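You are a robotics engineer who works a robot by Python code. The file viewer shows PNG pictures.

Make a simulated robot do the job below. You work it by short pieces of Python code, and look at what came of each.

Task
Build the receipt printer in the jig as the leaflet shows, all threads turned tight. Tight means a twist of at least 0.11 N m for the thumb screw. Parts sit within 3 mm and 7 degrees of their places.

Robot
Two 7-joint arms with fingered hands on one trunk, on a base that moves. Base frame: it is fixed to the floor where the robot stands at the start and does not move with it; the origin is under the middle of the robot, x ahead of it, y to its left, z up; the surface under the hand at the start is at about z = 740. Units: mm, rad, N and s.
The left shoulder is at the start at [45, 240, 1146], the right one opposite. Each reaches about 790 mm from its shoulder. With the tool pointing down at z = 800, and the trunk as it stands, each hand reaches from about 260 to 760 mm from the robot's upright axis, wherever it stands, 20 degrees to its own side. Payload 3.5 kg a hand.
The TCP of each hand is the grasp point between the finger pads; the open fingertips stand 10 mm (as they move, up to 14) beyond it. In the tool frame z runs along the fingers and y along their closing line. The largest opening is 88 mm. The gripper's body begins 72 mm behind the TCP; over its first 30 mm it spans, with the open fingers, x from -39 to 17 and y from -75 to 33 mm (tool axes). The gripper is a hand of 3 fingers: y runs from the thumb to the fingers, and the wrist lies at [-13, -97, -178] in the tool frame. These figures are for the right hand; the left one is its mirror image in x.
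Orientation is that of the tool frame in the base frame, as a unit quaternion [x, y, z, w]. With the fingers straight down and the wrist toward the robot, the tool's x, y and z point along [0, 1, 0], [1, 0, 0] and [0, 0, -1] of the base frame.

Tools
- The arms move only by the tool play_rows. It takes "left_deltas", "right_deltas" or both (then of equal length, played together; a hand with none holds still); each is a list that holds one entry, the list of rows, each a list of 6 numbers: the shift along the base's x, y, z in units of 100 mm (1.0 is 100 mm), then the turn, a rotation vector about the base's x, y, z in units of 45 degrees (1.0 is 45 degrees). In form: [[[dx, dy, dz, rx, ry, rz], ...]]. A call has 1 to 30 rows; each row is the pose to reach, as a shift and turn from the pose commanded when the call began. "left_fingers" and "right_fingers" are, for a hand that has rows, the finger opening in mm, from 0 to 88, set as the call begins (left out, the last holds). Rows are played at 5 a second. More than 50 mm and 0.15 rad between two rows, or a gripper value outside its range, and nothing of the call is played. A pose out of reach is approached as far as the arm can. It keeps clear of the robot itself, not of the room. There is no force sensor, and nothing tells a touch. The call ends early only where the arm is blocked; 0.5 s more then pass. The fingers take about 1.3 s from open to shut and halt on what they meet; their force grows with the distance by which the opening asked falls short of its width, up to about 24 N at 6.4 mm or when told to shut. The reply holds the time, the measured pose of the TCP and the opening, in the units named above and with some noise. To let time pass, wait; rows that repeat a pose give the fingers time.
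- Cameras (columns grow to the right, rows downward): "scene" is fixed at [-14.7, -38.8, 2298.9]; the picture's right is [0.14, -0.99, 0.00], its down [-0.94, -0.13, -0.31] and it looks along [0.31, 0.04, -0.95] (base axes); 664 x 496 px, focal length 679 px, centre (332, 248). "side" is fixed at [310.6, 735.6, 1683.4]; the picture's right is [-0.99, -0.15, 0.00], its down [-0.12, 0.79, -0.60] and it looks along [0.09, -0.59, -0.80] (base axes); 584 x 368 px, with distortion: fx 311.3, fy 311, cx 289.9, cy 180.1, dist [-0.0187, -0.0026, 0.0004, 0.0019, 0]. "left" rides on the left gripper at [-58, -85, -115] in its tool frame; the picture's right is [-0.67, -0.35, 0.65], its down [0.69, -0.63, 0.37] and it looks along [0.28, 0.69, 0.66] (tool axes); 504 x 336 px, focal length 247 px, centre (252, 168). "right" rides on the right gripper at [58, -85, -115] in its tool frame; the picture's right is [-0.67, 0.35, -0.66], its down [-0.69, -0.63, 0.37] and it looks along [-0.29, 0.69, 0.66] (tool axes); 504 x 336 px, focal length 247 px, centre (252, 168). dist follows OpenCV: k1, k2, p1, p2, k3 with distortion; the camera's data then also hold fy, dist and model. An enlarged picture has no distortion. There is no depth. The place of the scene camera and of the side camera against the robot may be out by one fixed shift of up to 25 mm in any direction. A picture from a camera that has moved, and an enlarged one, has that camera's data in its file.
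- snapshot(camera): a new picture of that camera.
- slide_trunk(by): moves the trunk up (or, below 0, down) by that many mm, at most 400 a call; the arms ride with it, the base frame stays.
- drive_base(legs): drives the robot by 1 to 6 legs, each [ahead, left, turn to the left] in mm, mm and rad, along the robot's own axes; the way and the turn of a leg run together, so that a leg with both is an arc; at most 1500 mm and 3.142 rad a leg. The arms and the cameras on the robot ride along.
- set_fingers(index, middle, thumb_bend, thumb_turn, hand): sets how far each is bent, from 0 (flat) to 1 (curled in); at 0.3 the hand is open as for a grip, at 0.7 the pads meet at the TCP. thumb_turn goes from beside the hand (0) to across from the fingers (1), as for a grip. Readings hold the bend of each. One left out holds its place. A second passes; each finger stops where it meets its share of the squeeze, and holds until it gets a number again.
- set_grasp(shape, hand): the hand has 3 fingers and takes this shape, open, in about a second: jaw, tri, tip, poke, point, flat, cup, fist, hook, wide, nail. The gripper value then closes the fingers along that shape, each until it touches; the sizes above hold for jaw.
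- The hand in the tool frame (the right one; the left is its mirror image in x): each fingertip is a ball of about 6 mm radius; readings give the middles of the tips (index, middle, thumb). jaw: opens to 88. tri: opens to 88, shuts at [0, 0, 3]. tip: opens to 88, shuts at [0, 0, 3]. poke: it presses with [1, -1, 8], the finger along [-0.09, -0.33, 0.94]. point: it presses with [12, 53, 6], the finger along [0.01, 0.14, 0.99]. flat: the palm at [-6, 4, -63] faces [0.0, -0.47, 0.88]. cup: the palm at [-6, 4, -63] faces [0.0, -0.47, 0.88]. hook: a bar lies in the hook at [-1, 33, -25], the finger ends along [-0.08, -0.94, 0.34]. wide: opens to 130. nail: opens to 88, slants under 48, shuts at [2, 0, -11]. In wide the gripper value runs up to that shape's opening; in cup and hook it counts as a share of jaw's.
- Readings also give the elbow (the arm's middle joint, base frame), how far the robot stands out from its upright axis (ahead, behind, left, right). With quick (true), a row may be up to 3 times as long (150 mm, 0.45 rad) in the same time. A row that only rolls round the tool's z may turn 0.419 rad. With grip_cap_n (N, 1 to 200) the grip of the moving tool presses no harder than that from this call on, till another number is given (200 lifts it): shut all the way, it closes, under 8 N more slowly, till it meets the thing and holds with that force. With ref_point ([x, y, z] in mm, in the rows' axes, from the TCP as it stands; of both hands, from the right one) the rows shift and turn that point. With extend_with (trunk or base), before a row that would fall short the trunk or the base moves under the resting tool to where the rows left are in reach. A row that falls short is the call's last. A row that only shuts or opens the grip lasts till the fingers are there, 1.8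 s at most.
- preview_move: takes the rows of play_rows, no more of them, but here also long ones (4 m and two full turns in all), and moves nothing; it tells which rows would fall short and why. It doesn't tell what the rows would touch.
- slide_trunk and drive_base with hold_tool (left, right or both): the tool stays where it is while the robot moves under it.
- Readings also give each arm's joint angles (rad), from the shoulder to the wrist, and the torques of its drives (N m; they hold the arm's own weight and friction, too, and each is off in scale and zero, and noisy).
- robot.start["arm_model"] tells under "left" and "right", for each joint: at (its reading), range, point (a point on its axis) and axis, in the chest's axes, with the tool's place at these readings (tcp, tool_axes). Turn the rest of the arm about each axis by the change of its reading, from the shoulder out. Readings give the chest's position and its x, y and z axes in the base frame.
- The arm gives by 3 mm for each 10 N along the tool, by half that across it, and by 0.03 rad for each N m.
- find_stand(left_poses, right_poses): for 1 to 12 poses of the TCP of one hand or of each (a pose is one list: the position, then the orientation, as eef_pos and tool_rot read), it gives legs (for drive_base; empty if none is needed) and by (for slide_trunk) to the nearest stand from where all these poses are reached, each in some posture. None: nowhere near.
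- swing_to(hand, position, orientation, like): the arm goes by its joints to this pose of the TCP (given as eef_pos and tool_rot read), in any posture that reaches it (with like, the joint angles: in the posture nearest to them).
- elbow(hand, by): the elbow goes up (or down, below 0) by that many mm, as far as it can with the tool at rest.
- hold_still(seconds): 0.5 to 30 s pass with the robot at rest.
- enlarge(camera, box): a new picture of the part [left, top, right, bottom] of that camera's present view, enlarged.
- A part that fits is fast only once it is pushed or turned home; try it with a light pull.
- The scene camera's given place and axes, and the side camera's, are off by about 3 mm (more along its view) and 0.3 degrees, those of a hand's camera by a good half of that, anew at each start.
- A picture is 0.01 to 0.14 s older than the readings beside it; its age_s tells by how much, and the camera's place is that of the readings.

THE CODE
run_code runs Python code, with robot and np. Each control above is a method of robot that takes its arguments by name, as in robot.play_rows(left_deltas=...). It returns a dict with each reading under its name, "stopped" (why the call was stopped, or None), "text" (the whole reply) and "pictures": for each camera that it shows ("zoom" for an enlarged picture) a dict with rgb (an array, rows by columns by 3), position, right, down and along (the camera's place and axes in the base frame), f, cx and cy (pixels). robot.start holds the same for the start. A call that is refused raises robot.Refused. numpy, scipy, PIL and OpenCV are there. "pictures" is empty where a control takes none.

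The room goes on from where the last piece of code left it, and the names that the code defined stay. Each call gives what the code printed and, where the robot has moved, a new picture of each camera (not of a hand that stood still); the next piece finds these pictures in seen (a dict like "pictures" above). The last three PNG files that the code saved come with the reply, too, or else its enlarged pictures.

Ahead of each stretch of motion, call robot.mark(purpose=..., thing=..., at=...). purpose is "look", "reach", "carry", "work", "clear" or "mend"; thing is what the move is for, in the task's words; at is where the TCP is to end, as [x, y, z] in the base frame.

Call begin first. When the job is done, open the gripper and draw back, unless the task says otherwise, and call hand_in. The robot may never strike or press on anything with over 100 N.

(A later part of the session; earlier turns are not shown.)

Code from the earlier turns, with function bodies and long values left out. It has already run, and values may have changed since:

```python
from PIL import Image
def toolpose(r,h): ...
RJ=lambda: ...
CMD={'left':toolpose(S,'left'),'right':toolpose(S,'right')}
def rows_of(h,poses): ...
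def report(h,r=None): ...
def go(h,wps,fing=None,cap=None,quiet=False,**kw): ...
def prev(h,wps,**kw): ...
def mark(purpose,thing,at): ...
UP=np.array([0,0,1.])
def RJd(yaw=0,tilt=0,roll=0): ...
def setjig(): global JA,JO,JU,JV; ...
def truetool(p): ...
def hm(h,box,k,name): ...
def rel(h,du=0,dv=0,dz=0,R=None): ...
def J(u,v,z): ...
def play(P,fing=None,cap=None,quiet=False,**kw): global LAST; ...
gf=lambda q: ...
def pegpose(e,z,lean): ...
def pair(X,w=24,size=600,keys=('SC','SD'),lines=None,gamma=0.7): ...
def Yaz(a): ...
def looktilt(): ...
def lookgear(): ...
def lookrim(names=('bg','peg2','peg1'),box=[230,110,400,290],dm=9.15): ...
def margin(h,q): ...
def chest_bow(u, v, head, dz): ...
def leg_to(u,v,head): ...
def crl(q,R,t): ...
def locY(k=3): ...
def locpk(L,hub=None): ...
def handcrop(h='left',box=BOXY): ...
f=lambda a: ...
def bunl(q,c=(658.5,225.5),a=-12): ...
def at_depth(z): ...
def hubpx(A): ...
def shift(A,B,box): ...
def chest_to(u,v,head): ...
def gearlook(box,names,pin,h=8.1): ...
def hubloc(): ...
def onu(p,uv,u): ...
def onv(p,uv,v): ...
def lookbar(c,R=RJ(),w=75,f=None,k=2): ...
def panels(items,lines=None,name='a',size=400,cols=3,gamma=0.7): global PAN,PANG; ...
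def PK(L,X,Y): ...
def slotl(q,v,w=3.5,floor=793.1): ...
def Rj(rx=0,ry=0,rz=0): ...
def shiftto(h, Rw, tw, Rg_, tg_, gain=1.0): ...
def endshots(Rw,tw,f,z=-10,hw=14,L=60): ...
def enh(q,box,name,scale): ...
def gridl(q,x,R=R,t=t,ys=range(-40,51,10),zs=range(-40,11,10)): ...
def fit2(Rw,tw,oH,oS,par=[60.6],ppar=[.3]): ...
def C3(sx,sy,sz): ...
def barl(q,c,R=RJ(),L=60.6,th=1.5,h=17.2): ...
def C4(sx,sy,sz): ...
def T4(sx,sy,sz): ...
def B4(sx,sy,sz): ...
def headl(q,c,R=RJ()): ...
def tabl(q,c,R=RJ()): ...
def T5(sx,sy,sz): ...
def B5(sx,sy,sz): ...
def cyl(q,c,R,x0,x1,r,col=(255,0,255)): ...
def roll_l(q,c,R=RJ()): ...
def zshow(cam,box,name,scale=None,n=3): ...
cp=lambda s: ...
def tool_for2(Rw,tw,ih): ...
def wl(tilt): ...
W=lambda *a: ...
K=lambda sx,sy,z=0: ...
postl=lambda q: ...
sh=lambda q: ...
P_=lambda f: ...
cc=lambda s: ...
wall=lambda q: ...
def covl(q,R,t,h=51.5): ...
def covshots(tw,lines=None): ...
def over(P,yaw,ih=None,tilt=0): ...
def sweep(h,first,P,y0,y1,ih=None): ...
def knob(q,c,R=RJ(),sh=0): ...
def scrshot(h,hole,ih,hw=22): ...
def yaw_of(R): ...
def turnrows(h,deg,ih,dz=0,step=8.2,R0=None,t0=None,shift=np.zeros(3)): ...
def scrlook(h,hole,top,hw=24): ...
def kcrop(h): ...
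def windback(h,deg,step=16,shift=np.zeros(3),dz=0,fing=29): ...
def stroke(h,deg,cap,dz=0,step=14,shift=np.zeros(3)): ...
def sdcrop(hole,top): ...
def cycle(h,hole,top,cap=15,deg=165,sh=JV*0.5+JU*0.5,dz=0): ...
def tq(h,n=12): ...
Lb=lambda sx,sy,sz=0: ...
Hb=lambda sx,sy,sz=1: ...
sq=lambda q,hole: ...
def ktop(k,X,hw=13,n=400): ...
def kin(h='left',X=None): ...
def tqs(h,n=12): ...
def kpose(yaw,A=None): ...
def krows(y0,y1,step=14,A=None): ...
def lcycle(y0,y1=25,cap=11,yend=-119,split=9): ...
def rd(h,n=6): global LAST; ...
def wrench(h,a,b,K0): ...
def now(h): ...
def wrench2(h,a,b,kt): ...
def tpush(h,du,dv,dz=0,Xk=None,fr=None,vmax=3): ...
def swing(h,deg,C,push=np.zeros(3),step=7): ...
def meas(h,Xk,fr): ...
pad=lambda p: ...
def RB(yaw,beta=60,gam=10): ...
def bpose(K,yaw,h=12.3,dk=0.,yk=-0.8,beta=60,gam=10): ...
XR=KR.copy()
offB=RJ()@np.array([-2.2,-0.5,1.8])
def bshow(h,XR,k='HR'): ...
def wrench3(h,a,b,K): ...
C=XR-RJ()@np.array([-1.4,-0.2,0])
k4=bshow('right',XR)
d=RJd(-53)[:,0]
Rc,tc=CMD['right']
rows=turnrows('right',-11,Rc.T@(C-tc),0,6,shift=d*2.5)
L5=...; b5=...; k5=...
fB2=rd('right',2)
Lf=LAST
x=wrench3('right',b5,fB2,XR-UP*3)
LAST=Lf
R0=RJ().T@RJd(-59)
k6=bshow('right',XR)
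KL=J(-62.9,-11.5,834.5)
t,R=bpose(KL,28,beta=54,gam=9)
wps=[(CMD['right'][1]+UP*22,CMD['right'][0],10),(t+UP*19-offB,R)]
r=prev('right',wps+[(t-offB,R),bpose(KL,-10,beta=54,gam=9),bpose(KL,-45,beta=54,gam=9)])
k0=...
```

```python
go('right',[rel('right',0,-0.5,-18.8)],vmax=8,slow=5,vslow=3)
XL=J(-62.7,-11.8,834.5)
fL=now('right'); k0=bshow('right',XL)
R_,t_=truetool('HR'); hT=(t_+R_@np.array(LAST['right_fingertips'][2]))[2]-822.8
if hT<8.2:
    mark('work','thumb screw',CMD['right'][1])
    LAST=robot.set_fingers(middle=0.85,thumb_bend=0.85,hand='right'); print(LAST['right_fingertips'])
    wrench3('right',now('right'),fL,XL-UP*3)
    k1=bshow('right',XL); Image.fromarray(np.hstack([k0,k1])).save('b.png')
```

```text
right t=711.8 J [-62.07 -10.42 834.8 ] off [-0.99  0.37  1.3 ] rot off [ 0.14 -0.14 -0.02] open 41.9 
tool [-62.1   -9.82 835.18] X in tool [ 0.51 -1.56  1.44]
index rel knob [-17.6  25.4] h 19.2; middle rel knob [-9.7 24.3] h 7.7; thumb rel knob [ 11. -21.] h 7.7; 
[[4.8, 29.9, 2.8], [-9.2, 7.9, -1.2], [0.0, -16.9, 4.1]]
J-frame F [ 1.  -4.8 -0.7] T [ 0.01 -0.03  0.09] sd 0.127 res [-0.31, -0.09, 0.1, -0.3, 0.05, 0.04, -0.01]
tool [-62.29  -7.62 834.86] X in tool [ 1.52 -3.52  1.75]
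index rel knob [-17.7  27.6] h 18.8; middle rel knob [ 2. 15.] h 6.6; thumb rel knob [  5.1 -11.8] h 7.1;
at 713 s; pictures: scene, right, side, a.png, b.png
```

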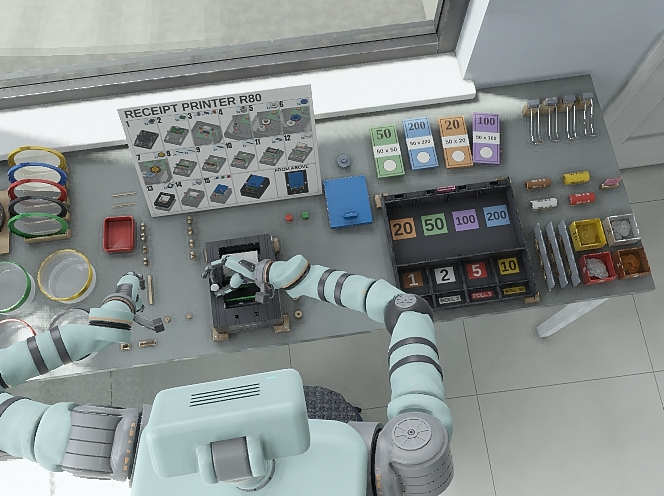

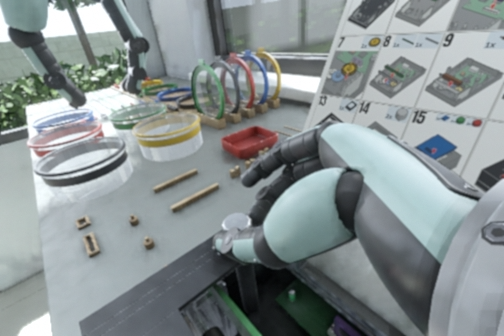

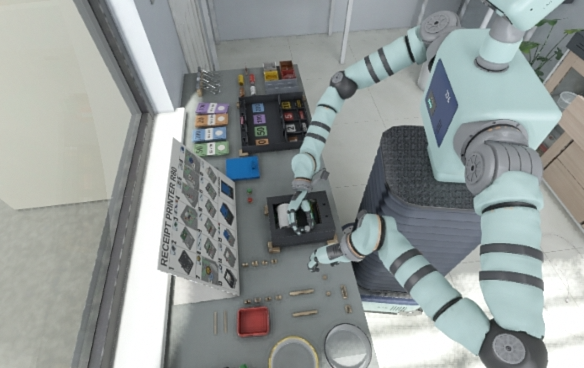

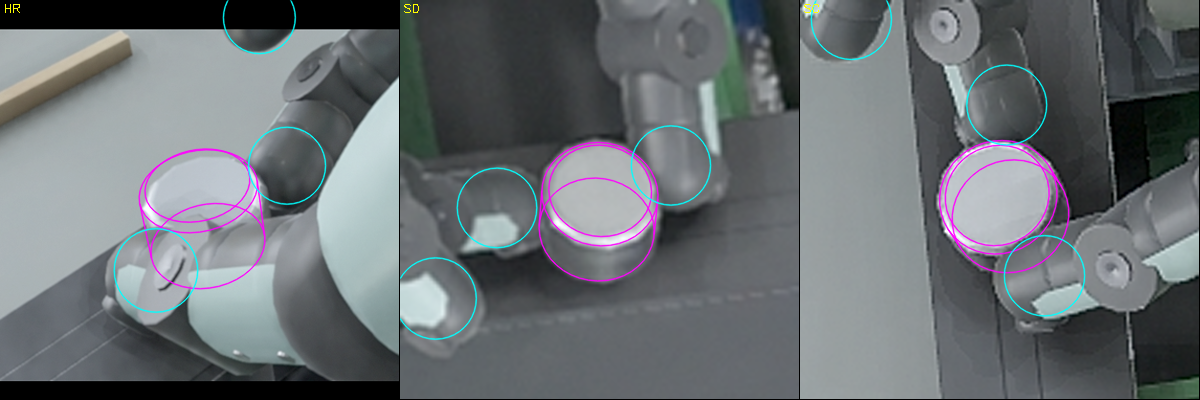

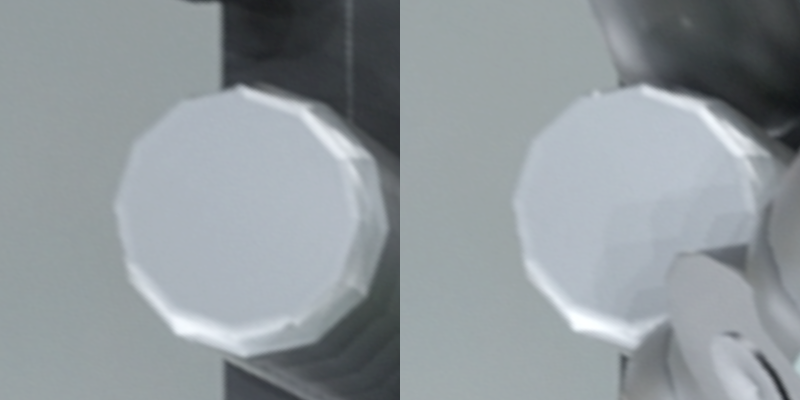

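```python
go('right',[rel('right',0,0,1.5)],vmax=3); print(LAST['right_fingertips'],LAST['right_bend'])
LAST=robot.set_fingers(thumb_bend=0.85,hand='right'); print(LAST['right_fingertips'],LAST['right_bend'])
wrench3('right',now('right'),fL,XL-UP*3)
k1=bshow('right',XL); Image.fromarray(np.hstack([k0,k1])).save('b.png')
```

```text
right t=713.8 J [-61.77  -6.96 834.8 ] off [-0.69  3.83 -0.2 ] rot off [-0.1  -0.28  0.  ] open 33.9 
[[6.0, 30.1, 3.1], [-6.2, 8.2, -0.8], [0.7, -18.0, 4.4]] [0.48, 0.71, 0.65, 1.0]
[[6.2, 31.0, 2.7], [-6.4, 8.7, -0.7], [0.3, -16.5, 4.4]] [0.47, 0.7, 0.66, 1.0]
J-frame F [-2.  -3.9  4.4] T [ 0.08 -0.01 -0.15] sd 0.132 res [0.53, -0.36, -0.7, -1.14, -0.06, 0.1, 0.03]
tool [-60.63  -8.13 835.59] X in tool [ 1.52 -2.41  3.29]
index rel knob [-17.2  27.5] h 21.0; middle rel knob [ 1.5 14. ] h 9.5; thumb rel knob [  6.3 -12.1] h 7.9;
at 715 s; pictures: scene, side, a.png, b.png
```

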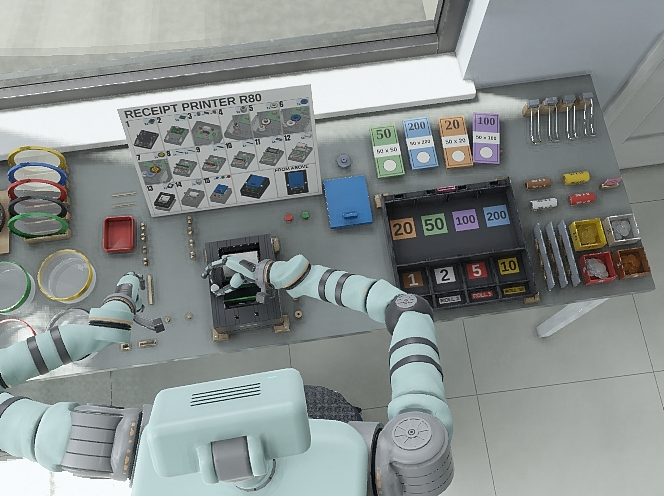

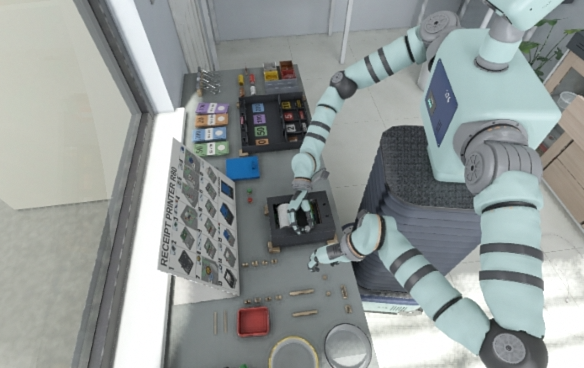

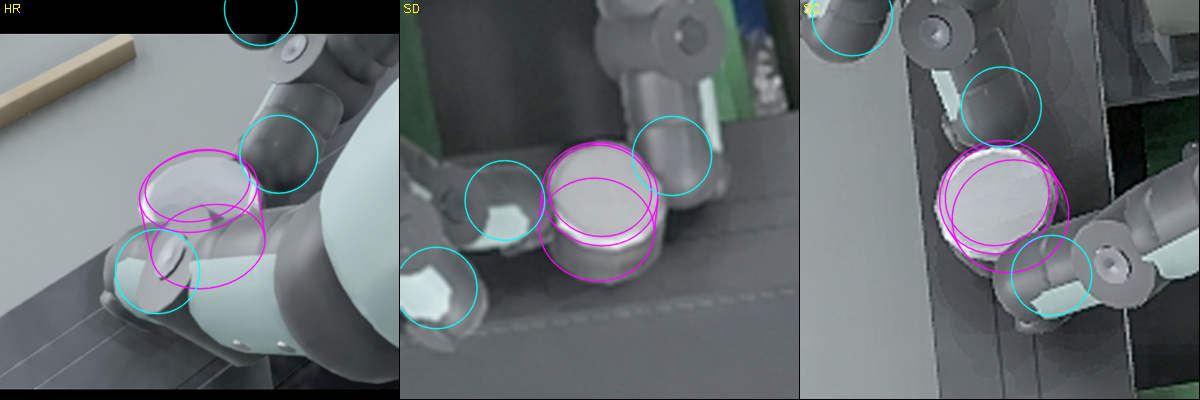

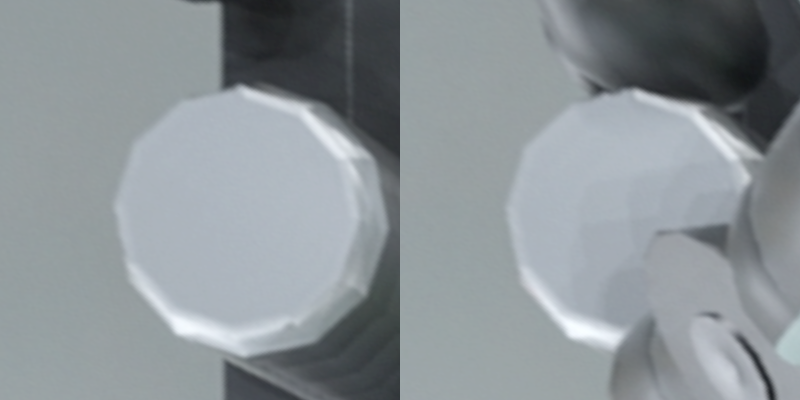

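```python
hm('right',[130,130,400,320],3,'HM')
panels([('HM',XL+JU*15-JV*15-UP*3,50),('SD',XL+JU*15-JV*15,50)],size=650,cols=2)
print(LAST['text'])
```

```text
clock: 714.7
left_eef_pos: [284.4, 411.0, 899.0]
left_tool_rot: [0.598, 0.801, 0.001, 0.001]
left_opening: 31.4
left_shape: jaw
left_bend: [0.56, 0.56, 0.56, 1.0]
left_fingertips: [[-5.0, 21.2, 3.1], [9.1, 20.9, 2.7], [-1.0, -21.8, 1.2]]
left_joint angles: [0.119, 1.377, -0.628, 2.428, 0.749, -1.431, 1.841]
left_joint torques: [4.44, 8.89, 2.7, 2.79, -0.32, -0.04, 0.18]
left_elbow: [5.5, 605.6, 1152.1]
right_eef_pos: [345.8, 274.0, 835.5]
right_tool_rot: [0.31, 0.834, 0.239, -0.389]
right_opening: 32.0
right_shape: fingers
right_bend: [0.47, 0.7, 0.66, 1.0]
right_fingertips: [[6.2, 31.0, 2.7], [-6.4, 8.7, -0.7], [0.3, -16.5, 4.4]]
right_joint angles: [1.035, 0.232, -1.555, 1.131, -0.171, 0.278, 2.063]
right_joint torques: [11.62, -2.1, 6.94, 6.15, 0.32, 0.85, 0.06]
right_elbow: [278.9, -144.5, 1058.5]
trunk travel left (down, up): [-303.0, 152.0]
robot x, y, heading: [-28.6, 70.6, 0.07]
stands out: [456.0, 241.0, 602.0, 311.0]
chest position: [-35.7, 71.5, 1228.2]
chest axes: [[0.9954, 0.0691, -0.0658], [-0.0694, 0.9976, -0.0013], [0.0656, 0.0058, 0.9978]]
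at 715 s; pictures: a.png
```

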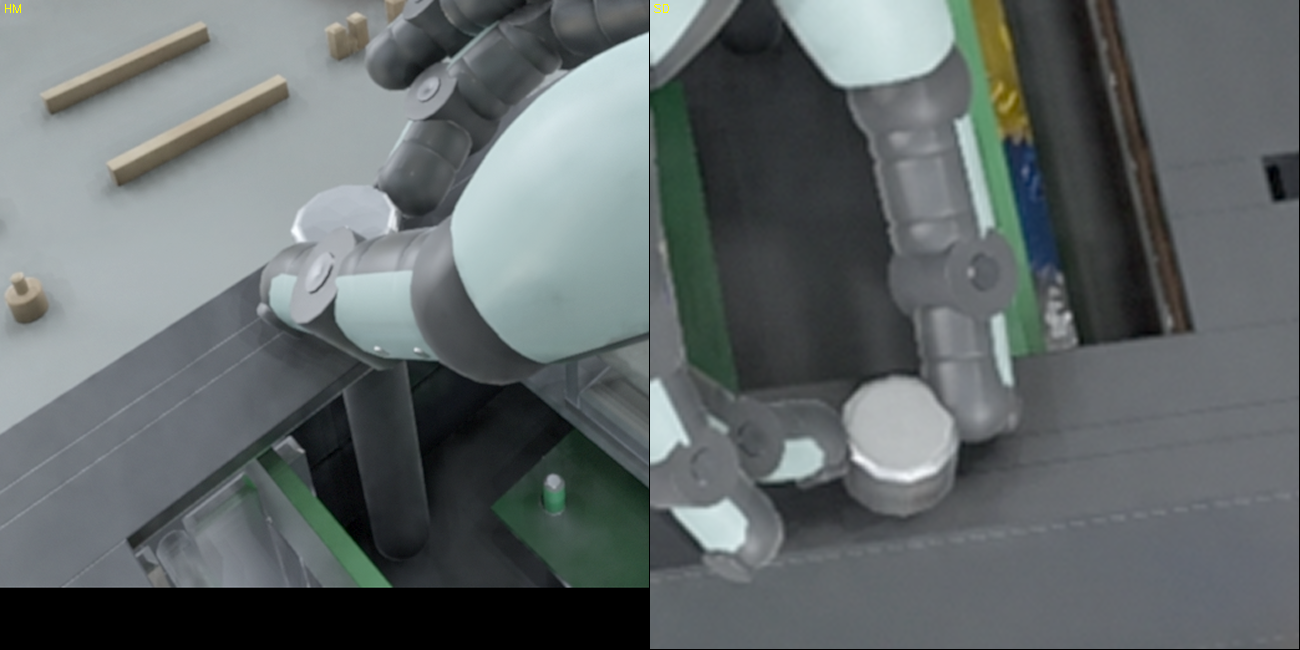

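```python
C=XL-RJ()@np.array([-1.0,0.5,0]); d=RJd(10)[:,0]
swing('right',-35,C,push=d*3.0-UP*0.8,step=7)
b2=now('right'); print(LAST['right_fingertips'],LAST['right_bend'],LAST['right_joint torques'])
k2=bshow('right',XL); Image.fromarray(np.hstack([k0,k1,k2])).save('b.png')
```

```text
right t=716.4 J [-63.92  -7.89 836.9 ] off [-0.64  4.06  2.7 ] rot off [ 0.   -0.32  0.45] open 14.6 
[[6.3, 29.9, 3.4], [-6.1, 8.5, -2.5], [5.7, 0.7, -0.8]] [0.48, 0.71, 0.75, 0.99] [4.8, -2.4, -0.63, 6.06, 0.36, 0.43, -0.12]
tool [-63.26  -7.84 837.05] X in tool [-2.13 -4.23  0.31]
index rel knob [-3.7 33.6] h 22.0; middle rel knob [ 6.  12.2] h 12.2; thumb rel knob [-3.3  4.2] h 19.4;
at 717 s; pictures: scene, right, side, a.png, b.png
```

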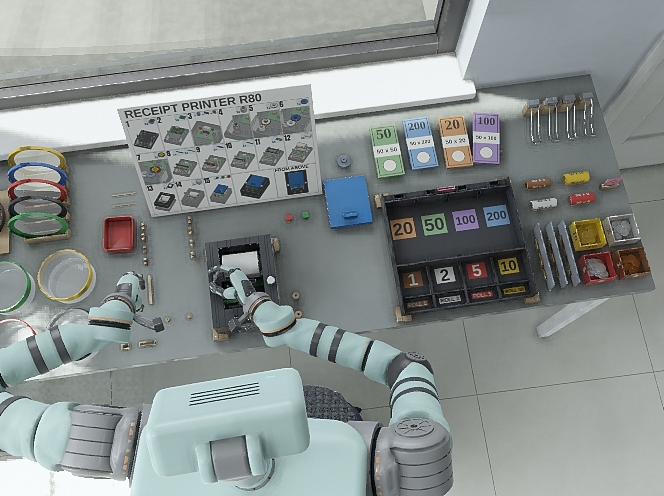

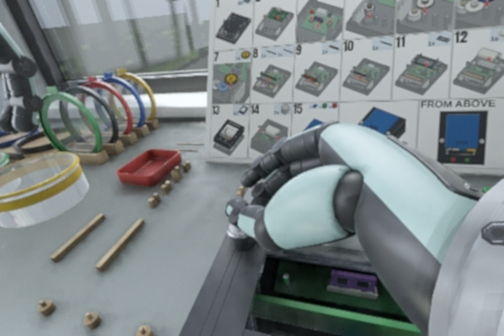

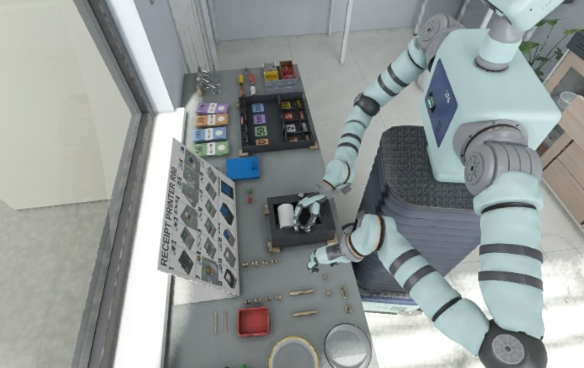

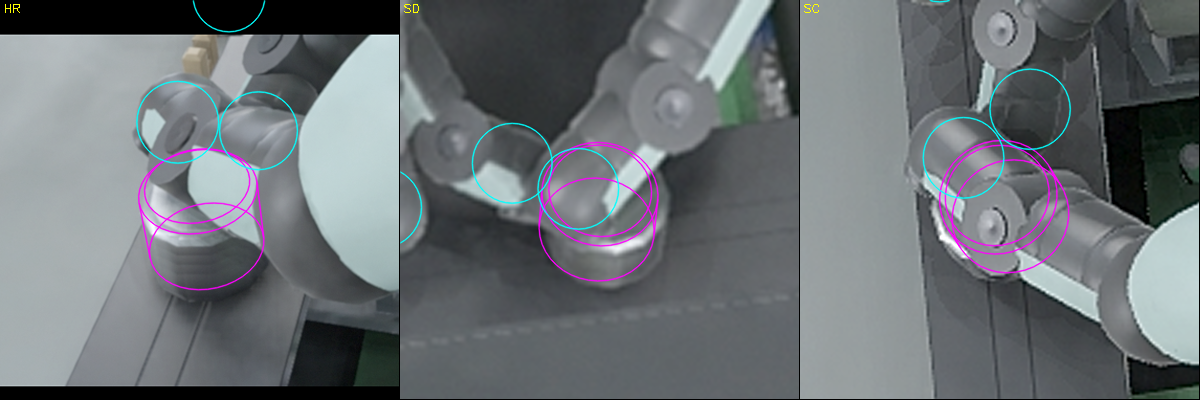

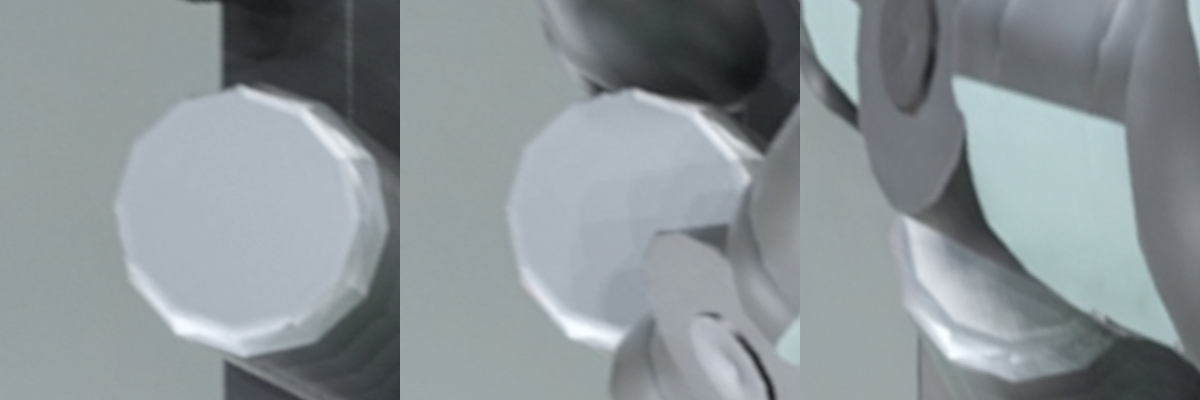

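```python
mark('mend','thumb screw',bpose(XL,2)[0])
LAST=robot.set_fingers(middle=0.55,thumb_bend=0.55,hand='right'); print(LAST['right_fingertips']); report('right')
R_,t_=toolpose(LAST,'right'); offL=t_-CMD['right'][1]; print(RJ().T@offL)
t,R=bpose(XL,2,h=12.6,beta=58,gam=10,yk=-0.5)
offL=RJ()@np.array([-1.3,0.4,1.6])
go('right',[(t-offL,R)],vmax=3,wmax=0.06)
fL=now('right'); print(LAST['right_fingertips'])
k3=bshow('right',XL); Image.fromarray(np.hstack([k0,k3])).save('b.png')
```

```text
[[5.3, 30.1, 3.3], [-8.6, 23.6, 2.2], [0.3, -20.1, 1.8]]
right t=717.9 J [-63.81 -12.41 837.  ] off [-0.53 -0.46  2.8 ] rot off [ 0.05 -0.11  0.48] open 35.2 
[-0.53 -0.46  2.8 ]
right t=719.4 J [-63.99 -11.62 834.5 ] off [-2.57  0.08  0.7 ] rot off [-0.12 -0.21  0.3 ] open 38.5 
[[5.3, 30.1, 3.3], [-9.1, 23.0, 3.6], [0.6, -23.4, 2.2]]
tool [-64.32 -11.43 835.24] X in tool [-1.41 -0.55 -1.01]
index rel knob [-8.4 29.3] h 20.3; middle rel knob [-0.8 24.7] h 6.9; thumb rel knob [ -2.9 -22.6] h 7.8;
at 719 s; pictures: scene, right, side, a.png, b.png
```

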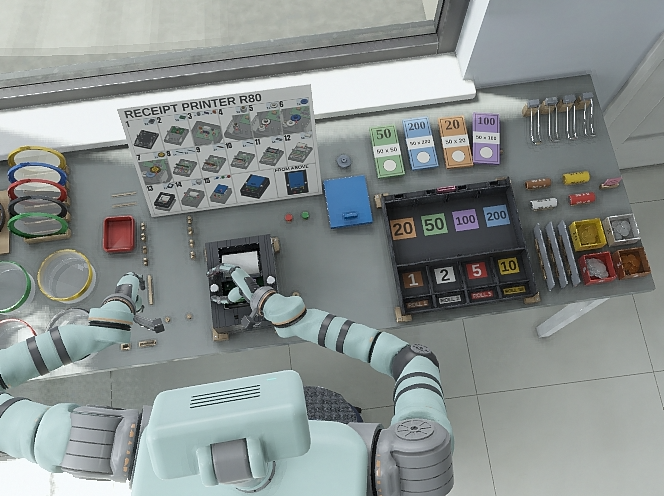

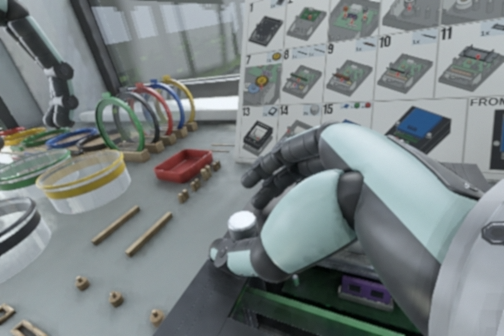

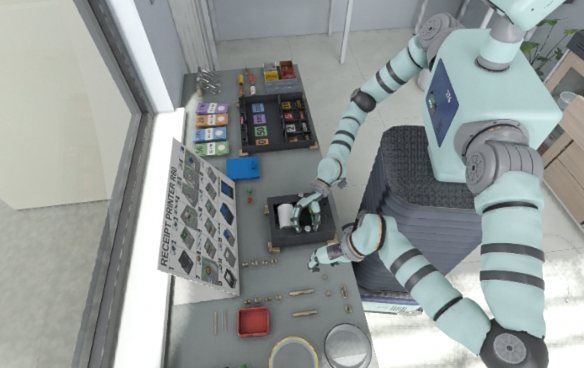

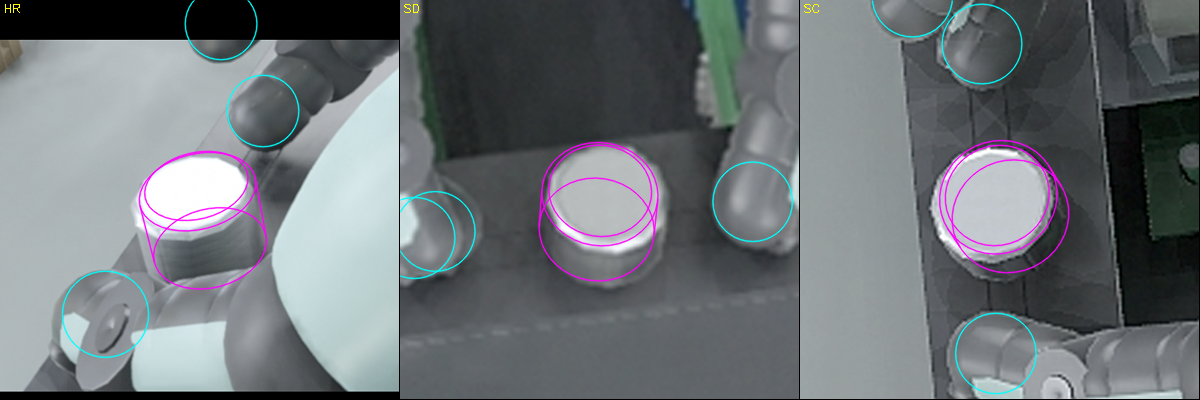

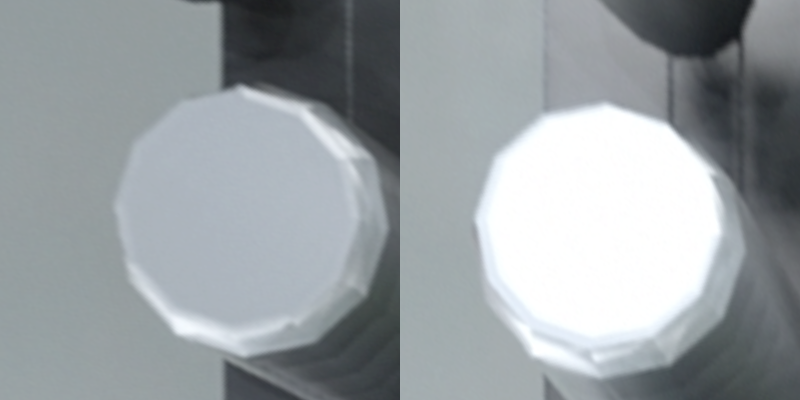

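```python
XL=J(-63.3,-12.7,834.5)
mark('work','thumb screw',CMD['right'][1])
LAST=robot.set_fingers(middle=0.85,thumb_bend=0.85,hand='right'); print(LAST['right_fingertips'],LAST['right_bend'])
wrench3('right',now('right'),fL,XL-UP*3)
k4=bshow('right',XL); Image.fromarray(np.hstack([k3,k4])).save('b.png')
```

```text
[[5.3, 30.1, 3.3], [-10.3, 8.3, -1.9], [1.2, 11.7, -8.7]] [0.48, 0.71, 0.83, 1.0]
J-frame F [ 2.2 -6.3 -0. ] T [-0.    0.01 -0.03] sd 0.129 res [-0.1, -0.01, 0.2, 0.03, 0.02, -0.01, -0.0]
tool [-64.44  -9.13 835.4 ] X in tool [-0.77 -3.71 -0.71]
index rel knob [-7.9 32.5] h 20.5; middle rel knob [ 5.6 13.3] h 6.5; thumb rel knob [ 5.2 14.4] h 20.2;
at 721 s; pictures: scene, right, side, a.png, b.png
```

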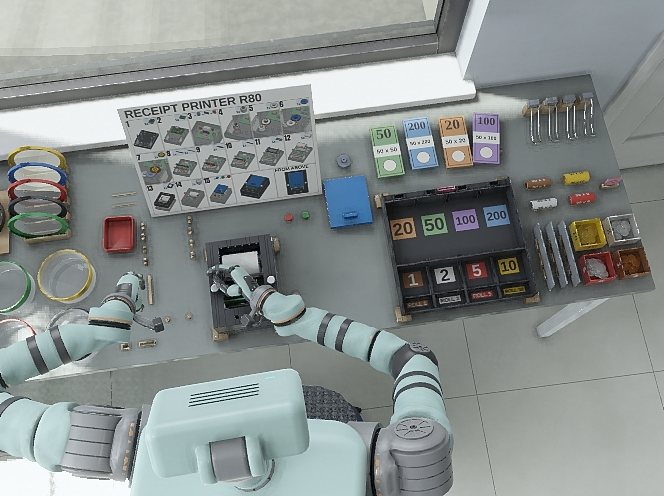

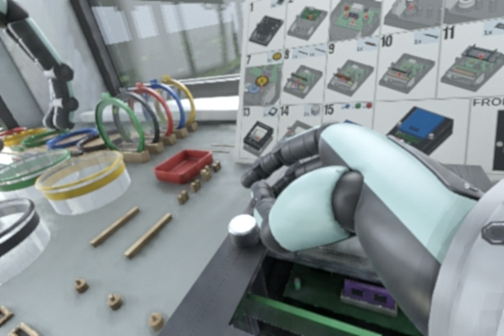

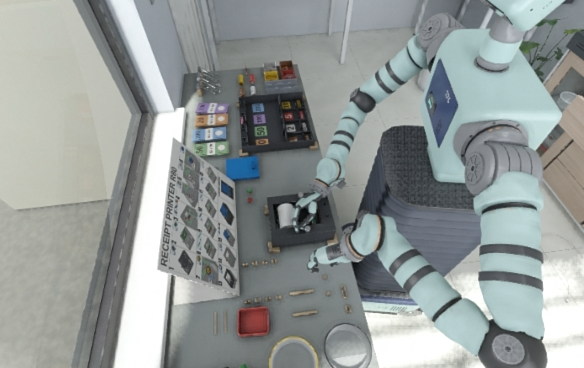

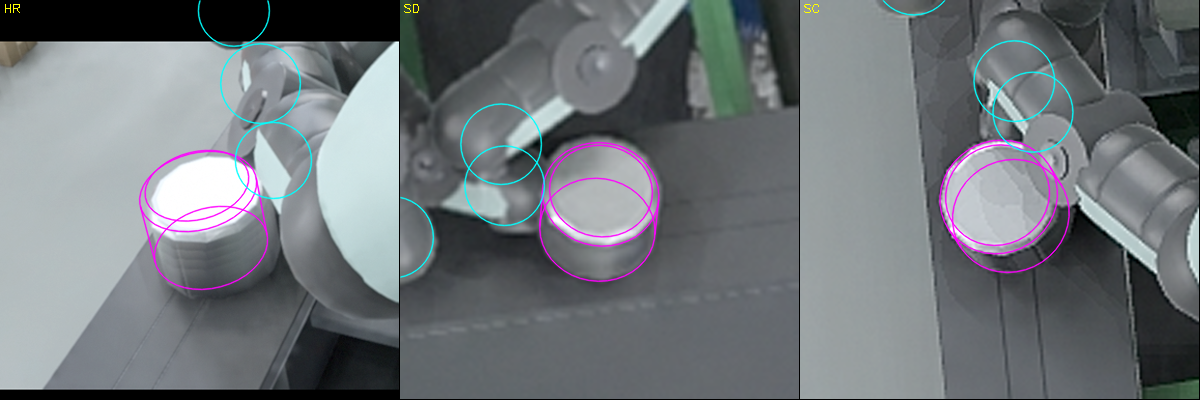

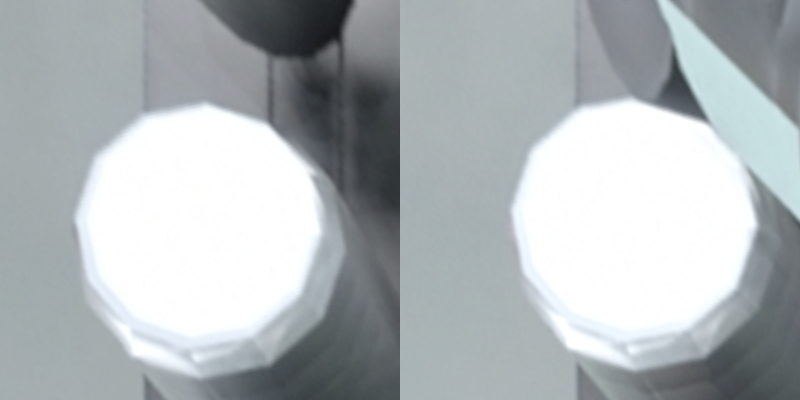

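```python
mark('mend','thumb screw',CMD['right'][1]-UP*2.2)
LAST=robot.set_fingers(middle=0.57,hand='right')
Rc,tc=CMD['right']
go('right',[(tc+UP*8,Rc)],vmax=6)
LAST=robot.set_fingers(thumb_bend=0.585,hand='right'); print(LAST['right_fingertips'])
t,R=bpose(XL,8,h=10.6,beta=58,gam=11,yk=-0.8,dk=0.3)
offL=RJ()@np.array([-1.8,0.3,1.5])
go('right',[(t-offL+UP*5,R,2),(t-offL,R)],vmax=4,wmax=0.06)
print(LAST['right_fingertips']); fL=now('right')
k3=bshow('right',XL); Image.fromarray(np.hstack([k0,k3])).save('b.png')
```

```text
right t=723.2 J [-63.65 -12.24 843.3 ] off [-2.24 -0.54  1.5 ] rot off [-0.03 -0.25  0.14] open 6.8 
[[5.3, 30.1, 3.3], [-9.1, 21.5, 3.1], [0.6, -20.3, 2.6]]
right t=726.1 J [-63.55 -11.55 833.  ] off [-2.24  0.62  1.1 ] rot off [ 0.14 -0.19  0.32] open 34.2 
[[5.3, 30.1, 3.3], [-7.9, 22.3, 3.1], [2.0, -19.0, 1.7]]
tool [-62.9  -12.12 833.68] X in tool [ 1.02 -0.35 -0.07]
index rel knob [-9.4 28.5] h 19.3; middle rel knob [-1.4 24. ] h 7.0; thumb rel knob [  0.7 -18.4] h 8.0;
at 726 s; pictures: scene, right, side, a.png, b.png
```

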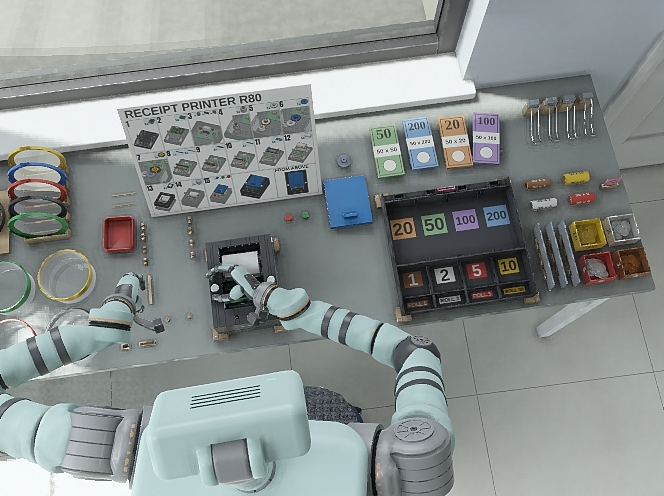

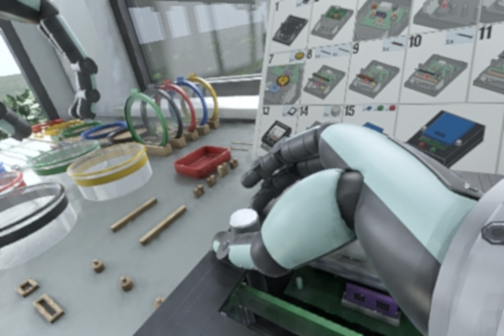

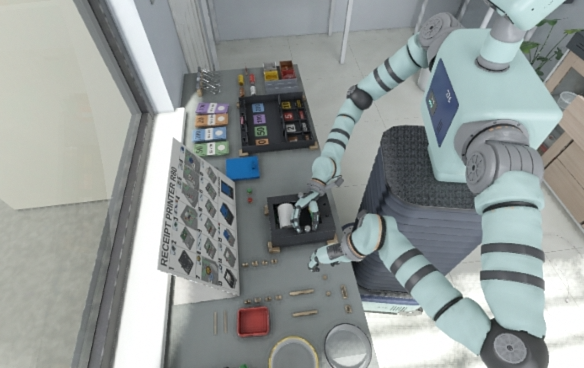

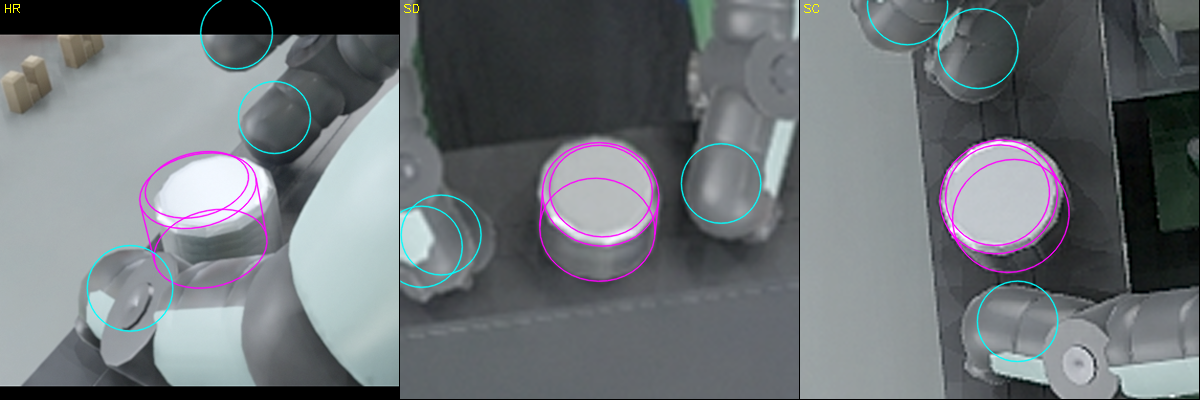

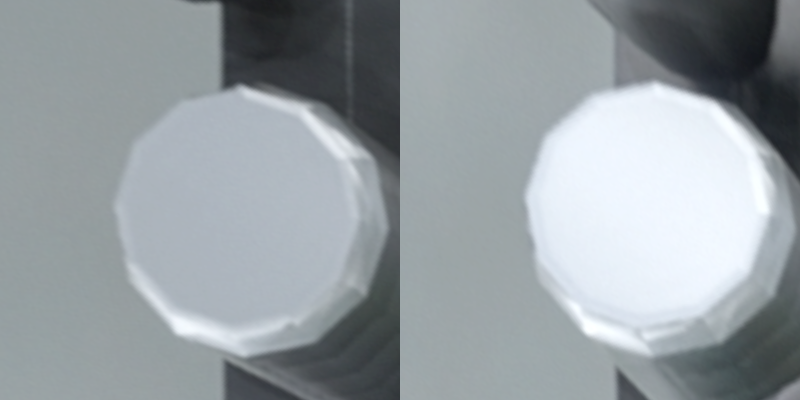

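```python
mark('work','thumb screw',CMD['right'][1])
LAST=robot.set_fingers(middle=0.76,thumb_bend=0.74,hand='right'); print(LAST['right_fingertips'],LAST['right_bend'])
wrench3('right',now('right'),fL,XL-UP*3)
k4=bshow('right',XL); Image.fromarray(np.hstack([k3,k4])).save('b.png')
```

```text
[[5.3, 30.1, 3.3], [-6.7, 10.9, 0.1], [-0.6, -12.5, 1.9]] [0.48, 0.67, 0.67, 1.0]
J-frame F [ 2.5 -1.5  2. ] T [ 0.04 -0.03 -0.07] sd 0.125 res [-0.03, -0.04, 0.18, -0.12, 0.04, 0.02, -0.01]
tool [-62.94 -12.08 834.19] X in tool [ 0.59 -0.5   0.16]
index rel knob [-9.4 28.5] h 19.7; middle rel knob [ 2.1 12.8] h 7.8; thumb rel knob [  0.8 -11.4] h 7.5;
at 727 s; pictures: scene, right, side, a.png, b.png
```

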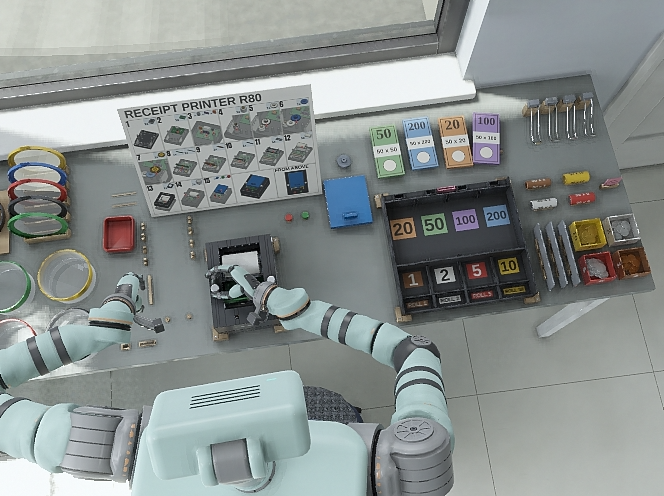

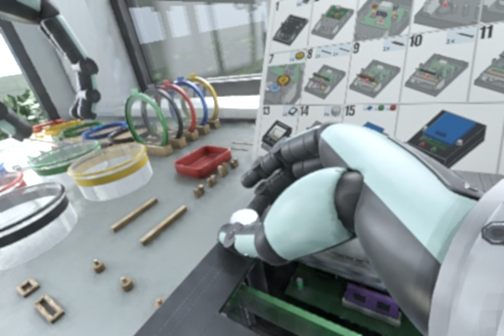

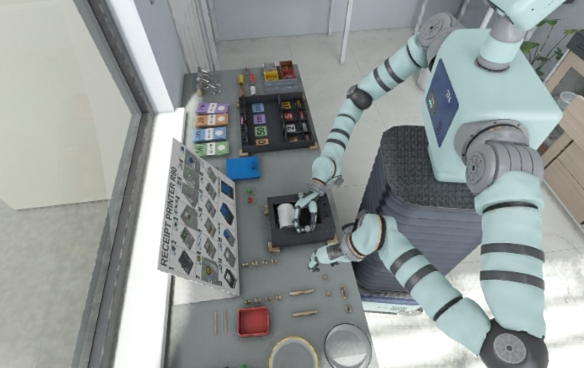

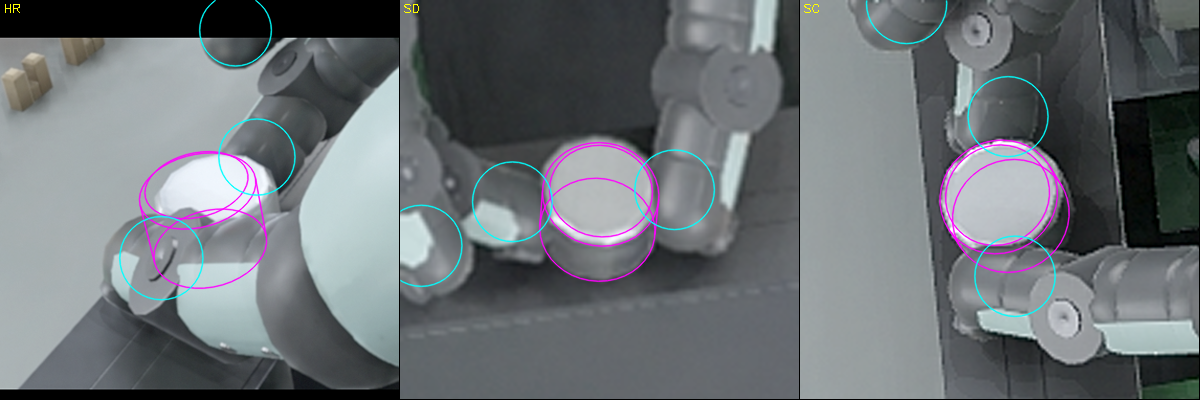

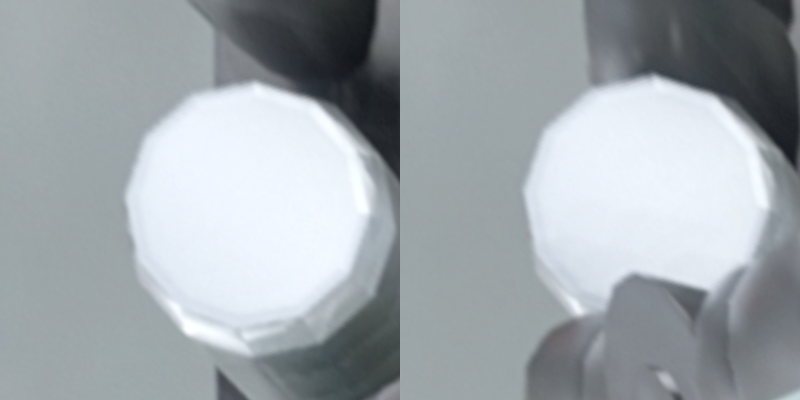

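```python
LAST=robot.set_fingers(thumb_bend=0.83,hand='right'); print(LAST['right_fingertips'],LAST['right_bend'])
wrench3('right',now('right'),fL,XL-UP*3)
if LAST['right_fingertips'][2][1]<-5:
    C=XL-RJ()@np.array([-2.2,0.3,0]); d=RJd(-5)[:,0]
    swing('right',-25,C,push=d*1.5-UP*0.3,step=7)
    b2=now('right'); print(LAST['right_fingertips'],LAST['right_bend'],LAST['right_joint torques'])
k5=bshow('right',XL); Image.fromarray(np.hstack([k3,k4,k5])).save('b.png')
```

```text
[[5.3, 30.1, 3.3], [-7.1, 12.2, 1.2], [1.0, -10.1, 2.8]] [0.48, 0.66, 0.68, 1.0]
J-frame F [1.3 2.5 4.2] T [0.01 0.01 0.06] sd 0.134 res [0.63, 0.06, -1.03, 0.07, 0.02, -0.01, -0.0]
right t=729.5 J [-66.94 -13.46 833.  ] off [-4.5  -1.43  1.4 ] rot off [-0.29 -0.12  0.35] open 23.8 
[[5.3, 30.1, 3.3], [-7.3, 14.1, 1.6], [-0.1, -8.3, 2.9]] [0.48, 0.65, 0.69, 1.0] [5.83, -1.41, 4.85, 4.76, -0.57, -0.62, -0.09]
tool [-66.89 -13.22 832.86] X in tool [-0.63  1.8  -3.49]
index rel knob [-0.6 28.9] h 18.4; middle rel knob [ 3.2 13.3] h 5.8; thumb rel knob [-8.1 -7.4] h 6.9;
at 729 s; pictures: scene, right, side, a.png, b.png
```

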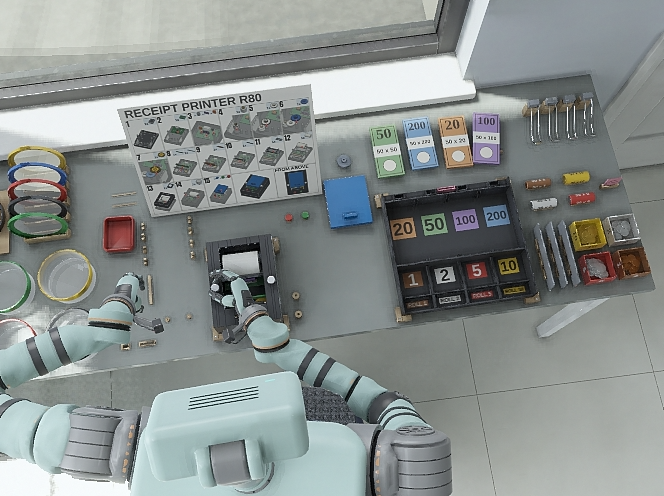

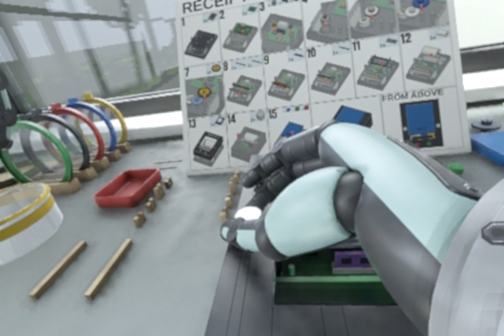

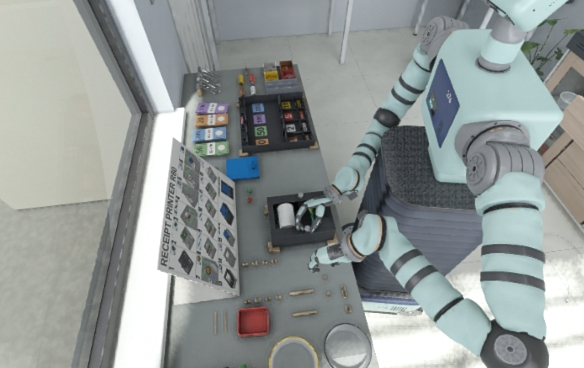

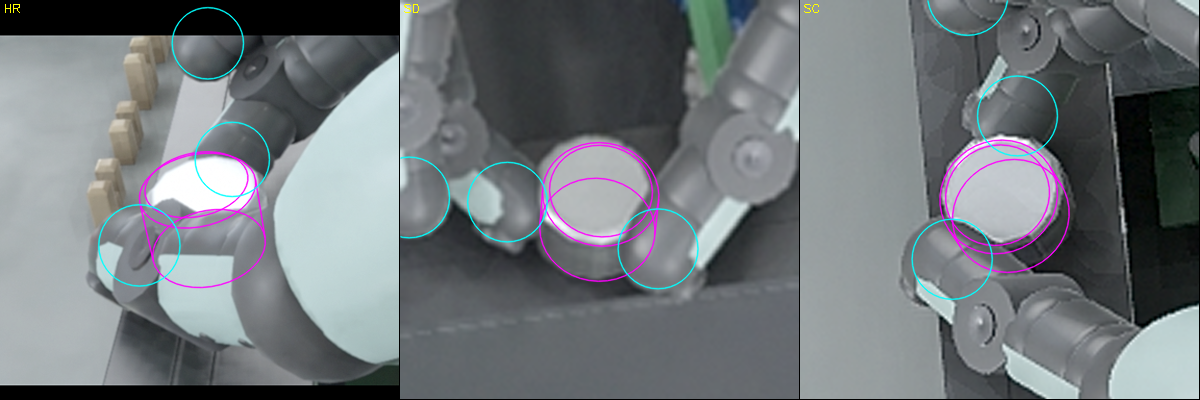

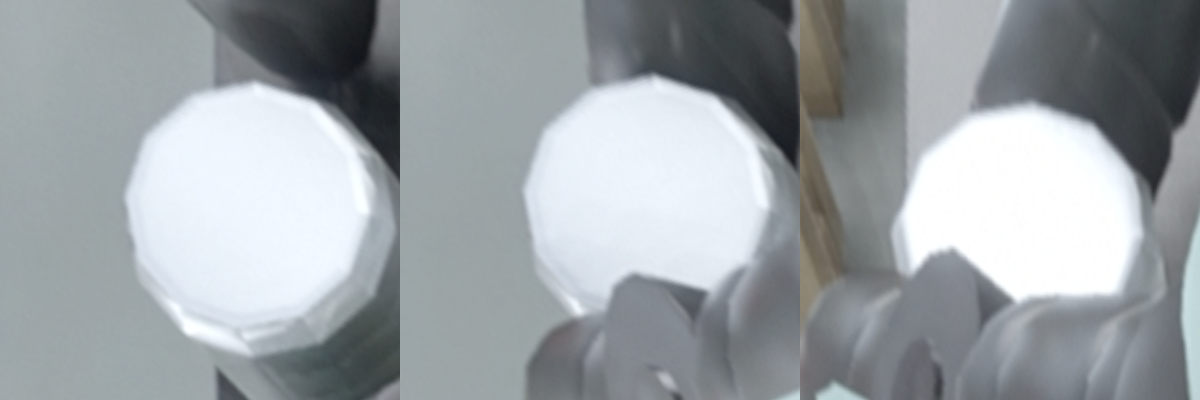

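```python
d=RJd(-25)[:,0]; Rc,tc=CMD['right']; C=XL-RJ()@np.array([-3.0,-0.3,0])
rows=turnrows('right',-14,Rc.T@(C-tc),0,7,shift=-d*2.5)
r=robot.preview_move(right_deltas=[rows_of('right',turnrows('right',-40,Rc.T@(C-tc),0,5))]); print(r['text'][:300])
play({'right':rows})
b3=now('right'); print(LAST['right_fingertips'],LAST['right_bend'],LAST['right_joint torques'])
k6=bshow('right',XL); Image.fromarray(np.hstack([k4,k5,k6])).save('b.png')
```

```text
right hand would fall short: row 7, 8, 9 (row 7: the arm would meet the robot's body; short by 0.0 mm and 0.07 rad; the last pose is in reach with the trunk moved by -50.0 mm; with extend_with the robot looks for a place from which the rows are in reach)
right fingertips at the last pose, as now ben
right t=730.5 J [-64.15 -12.51 833.9 ] off [-4.14  0.06  2.3 ] rot off [-0.17 -0.02  0.27] open 23.9 
[[5.3, 30.1, 3.3], [-7.3, 14.1, 1.6], [1.0, -9.1, 3.2]] [0.48, 0.64, 0.69, 1.0] [4.39, -1.21, 5.74, 4.58, -0.94, -1.45, -0.08]
tool [-64.4  -13.38 833.69] X in tool [ 0.17  1.28 -0.82]
index rel knob [ 8.9 27.2] h 19.2; middle rel knob [ 8.8 11.1] h 6.6; thumb rel knob [-8.4 -6.6] h 8.3;
at 730 s; pictures: scene, right, side, a.png, b.png
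```

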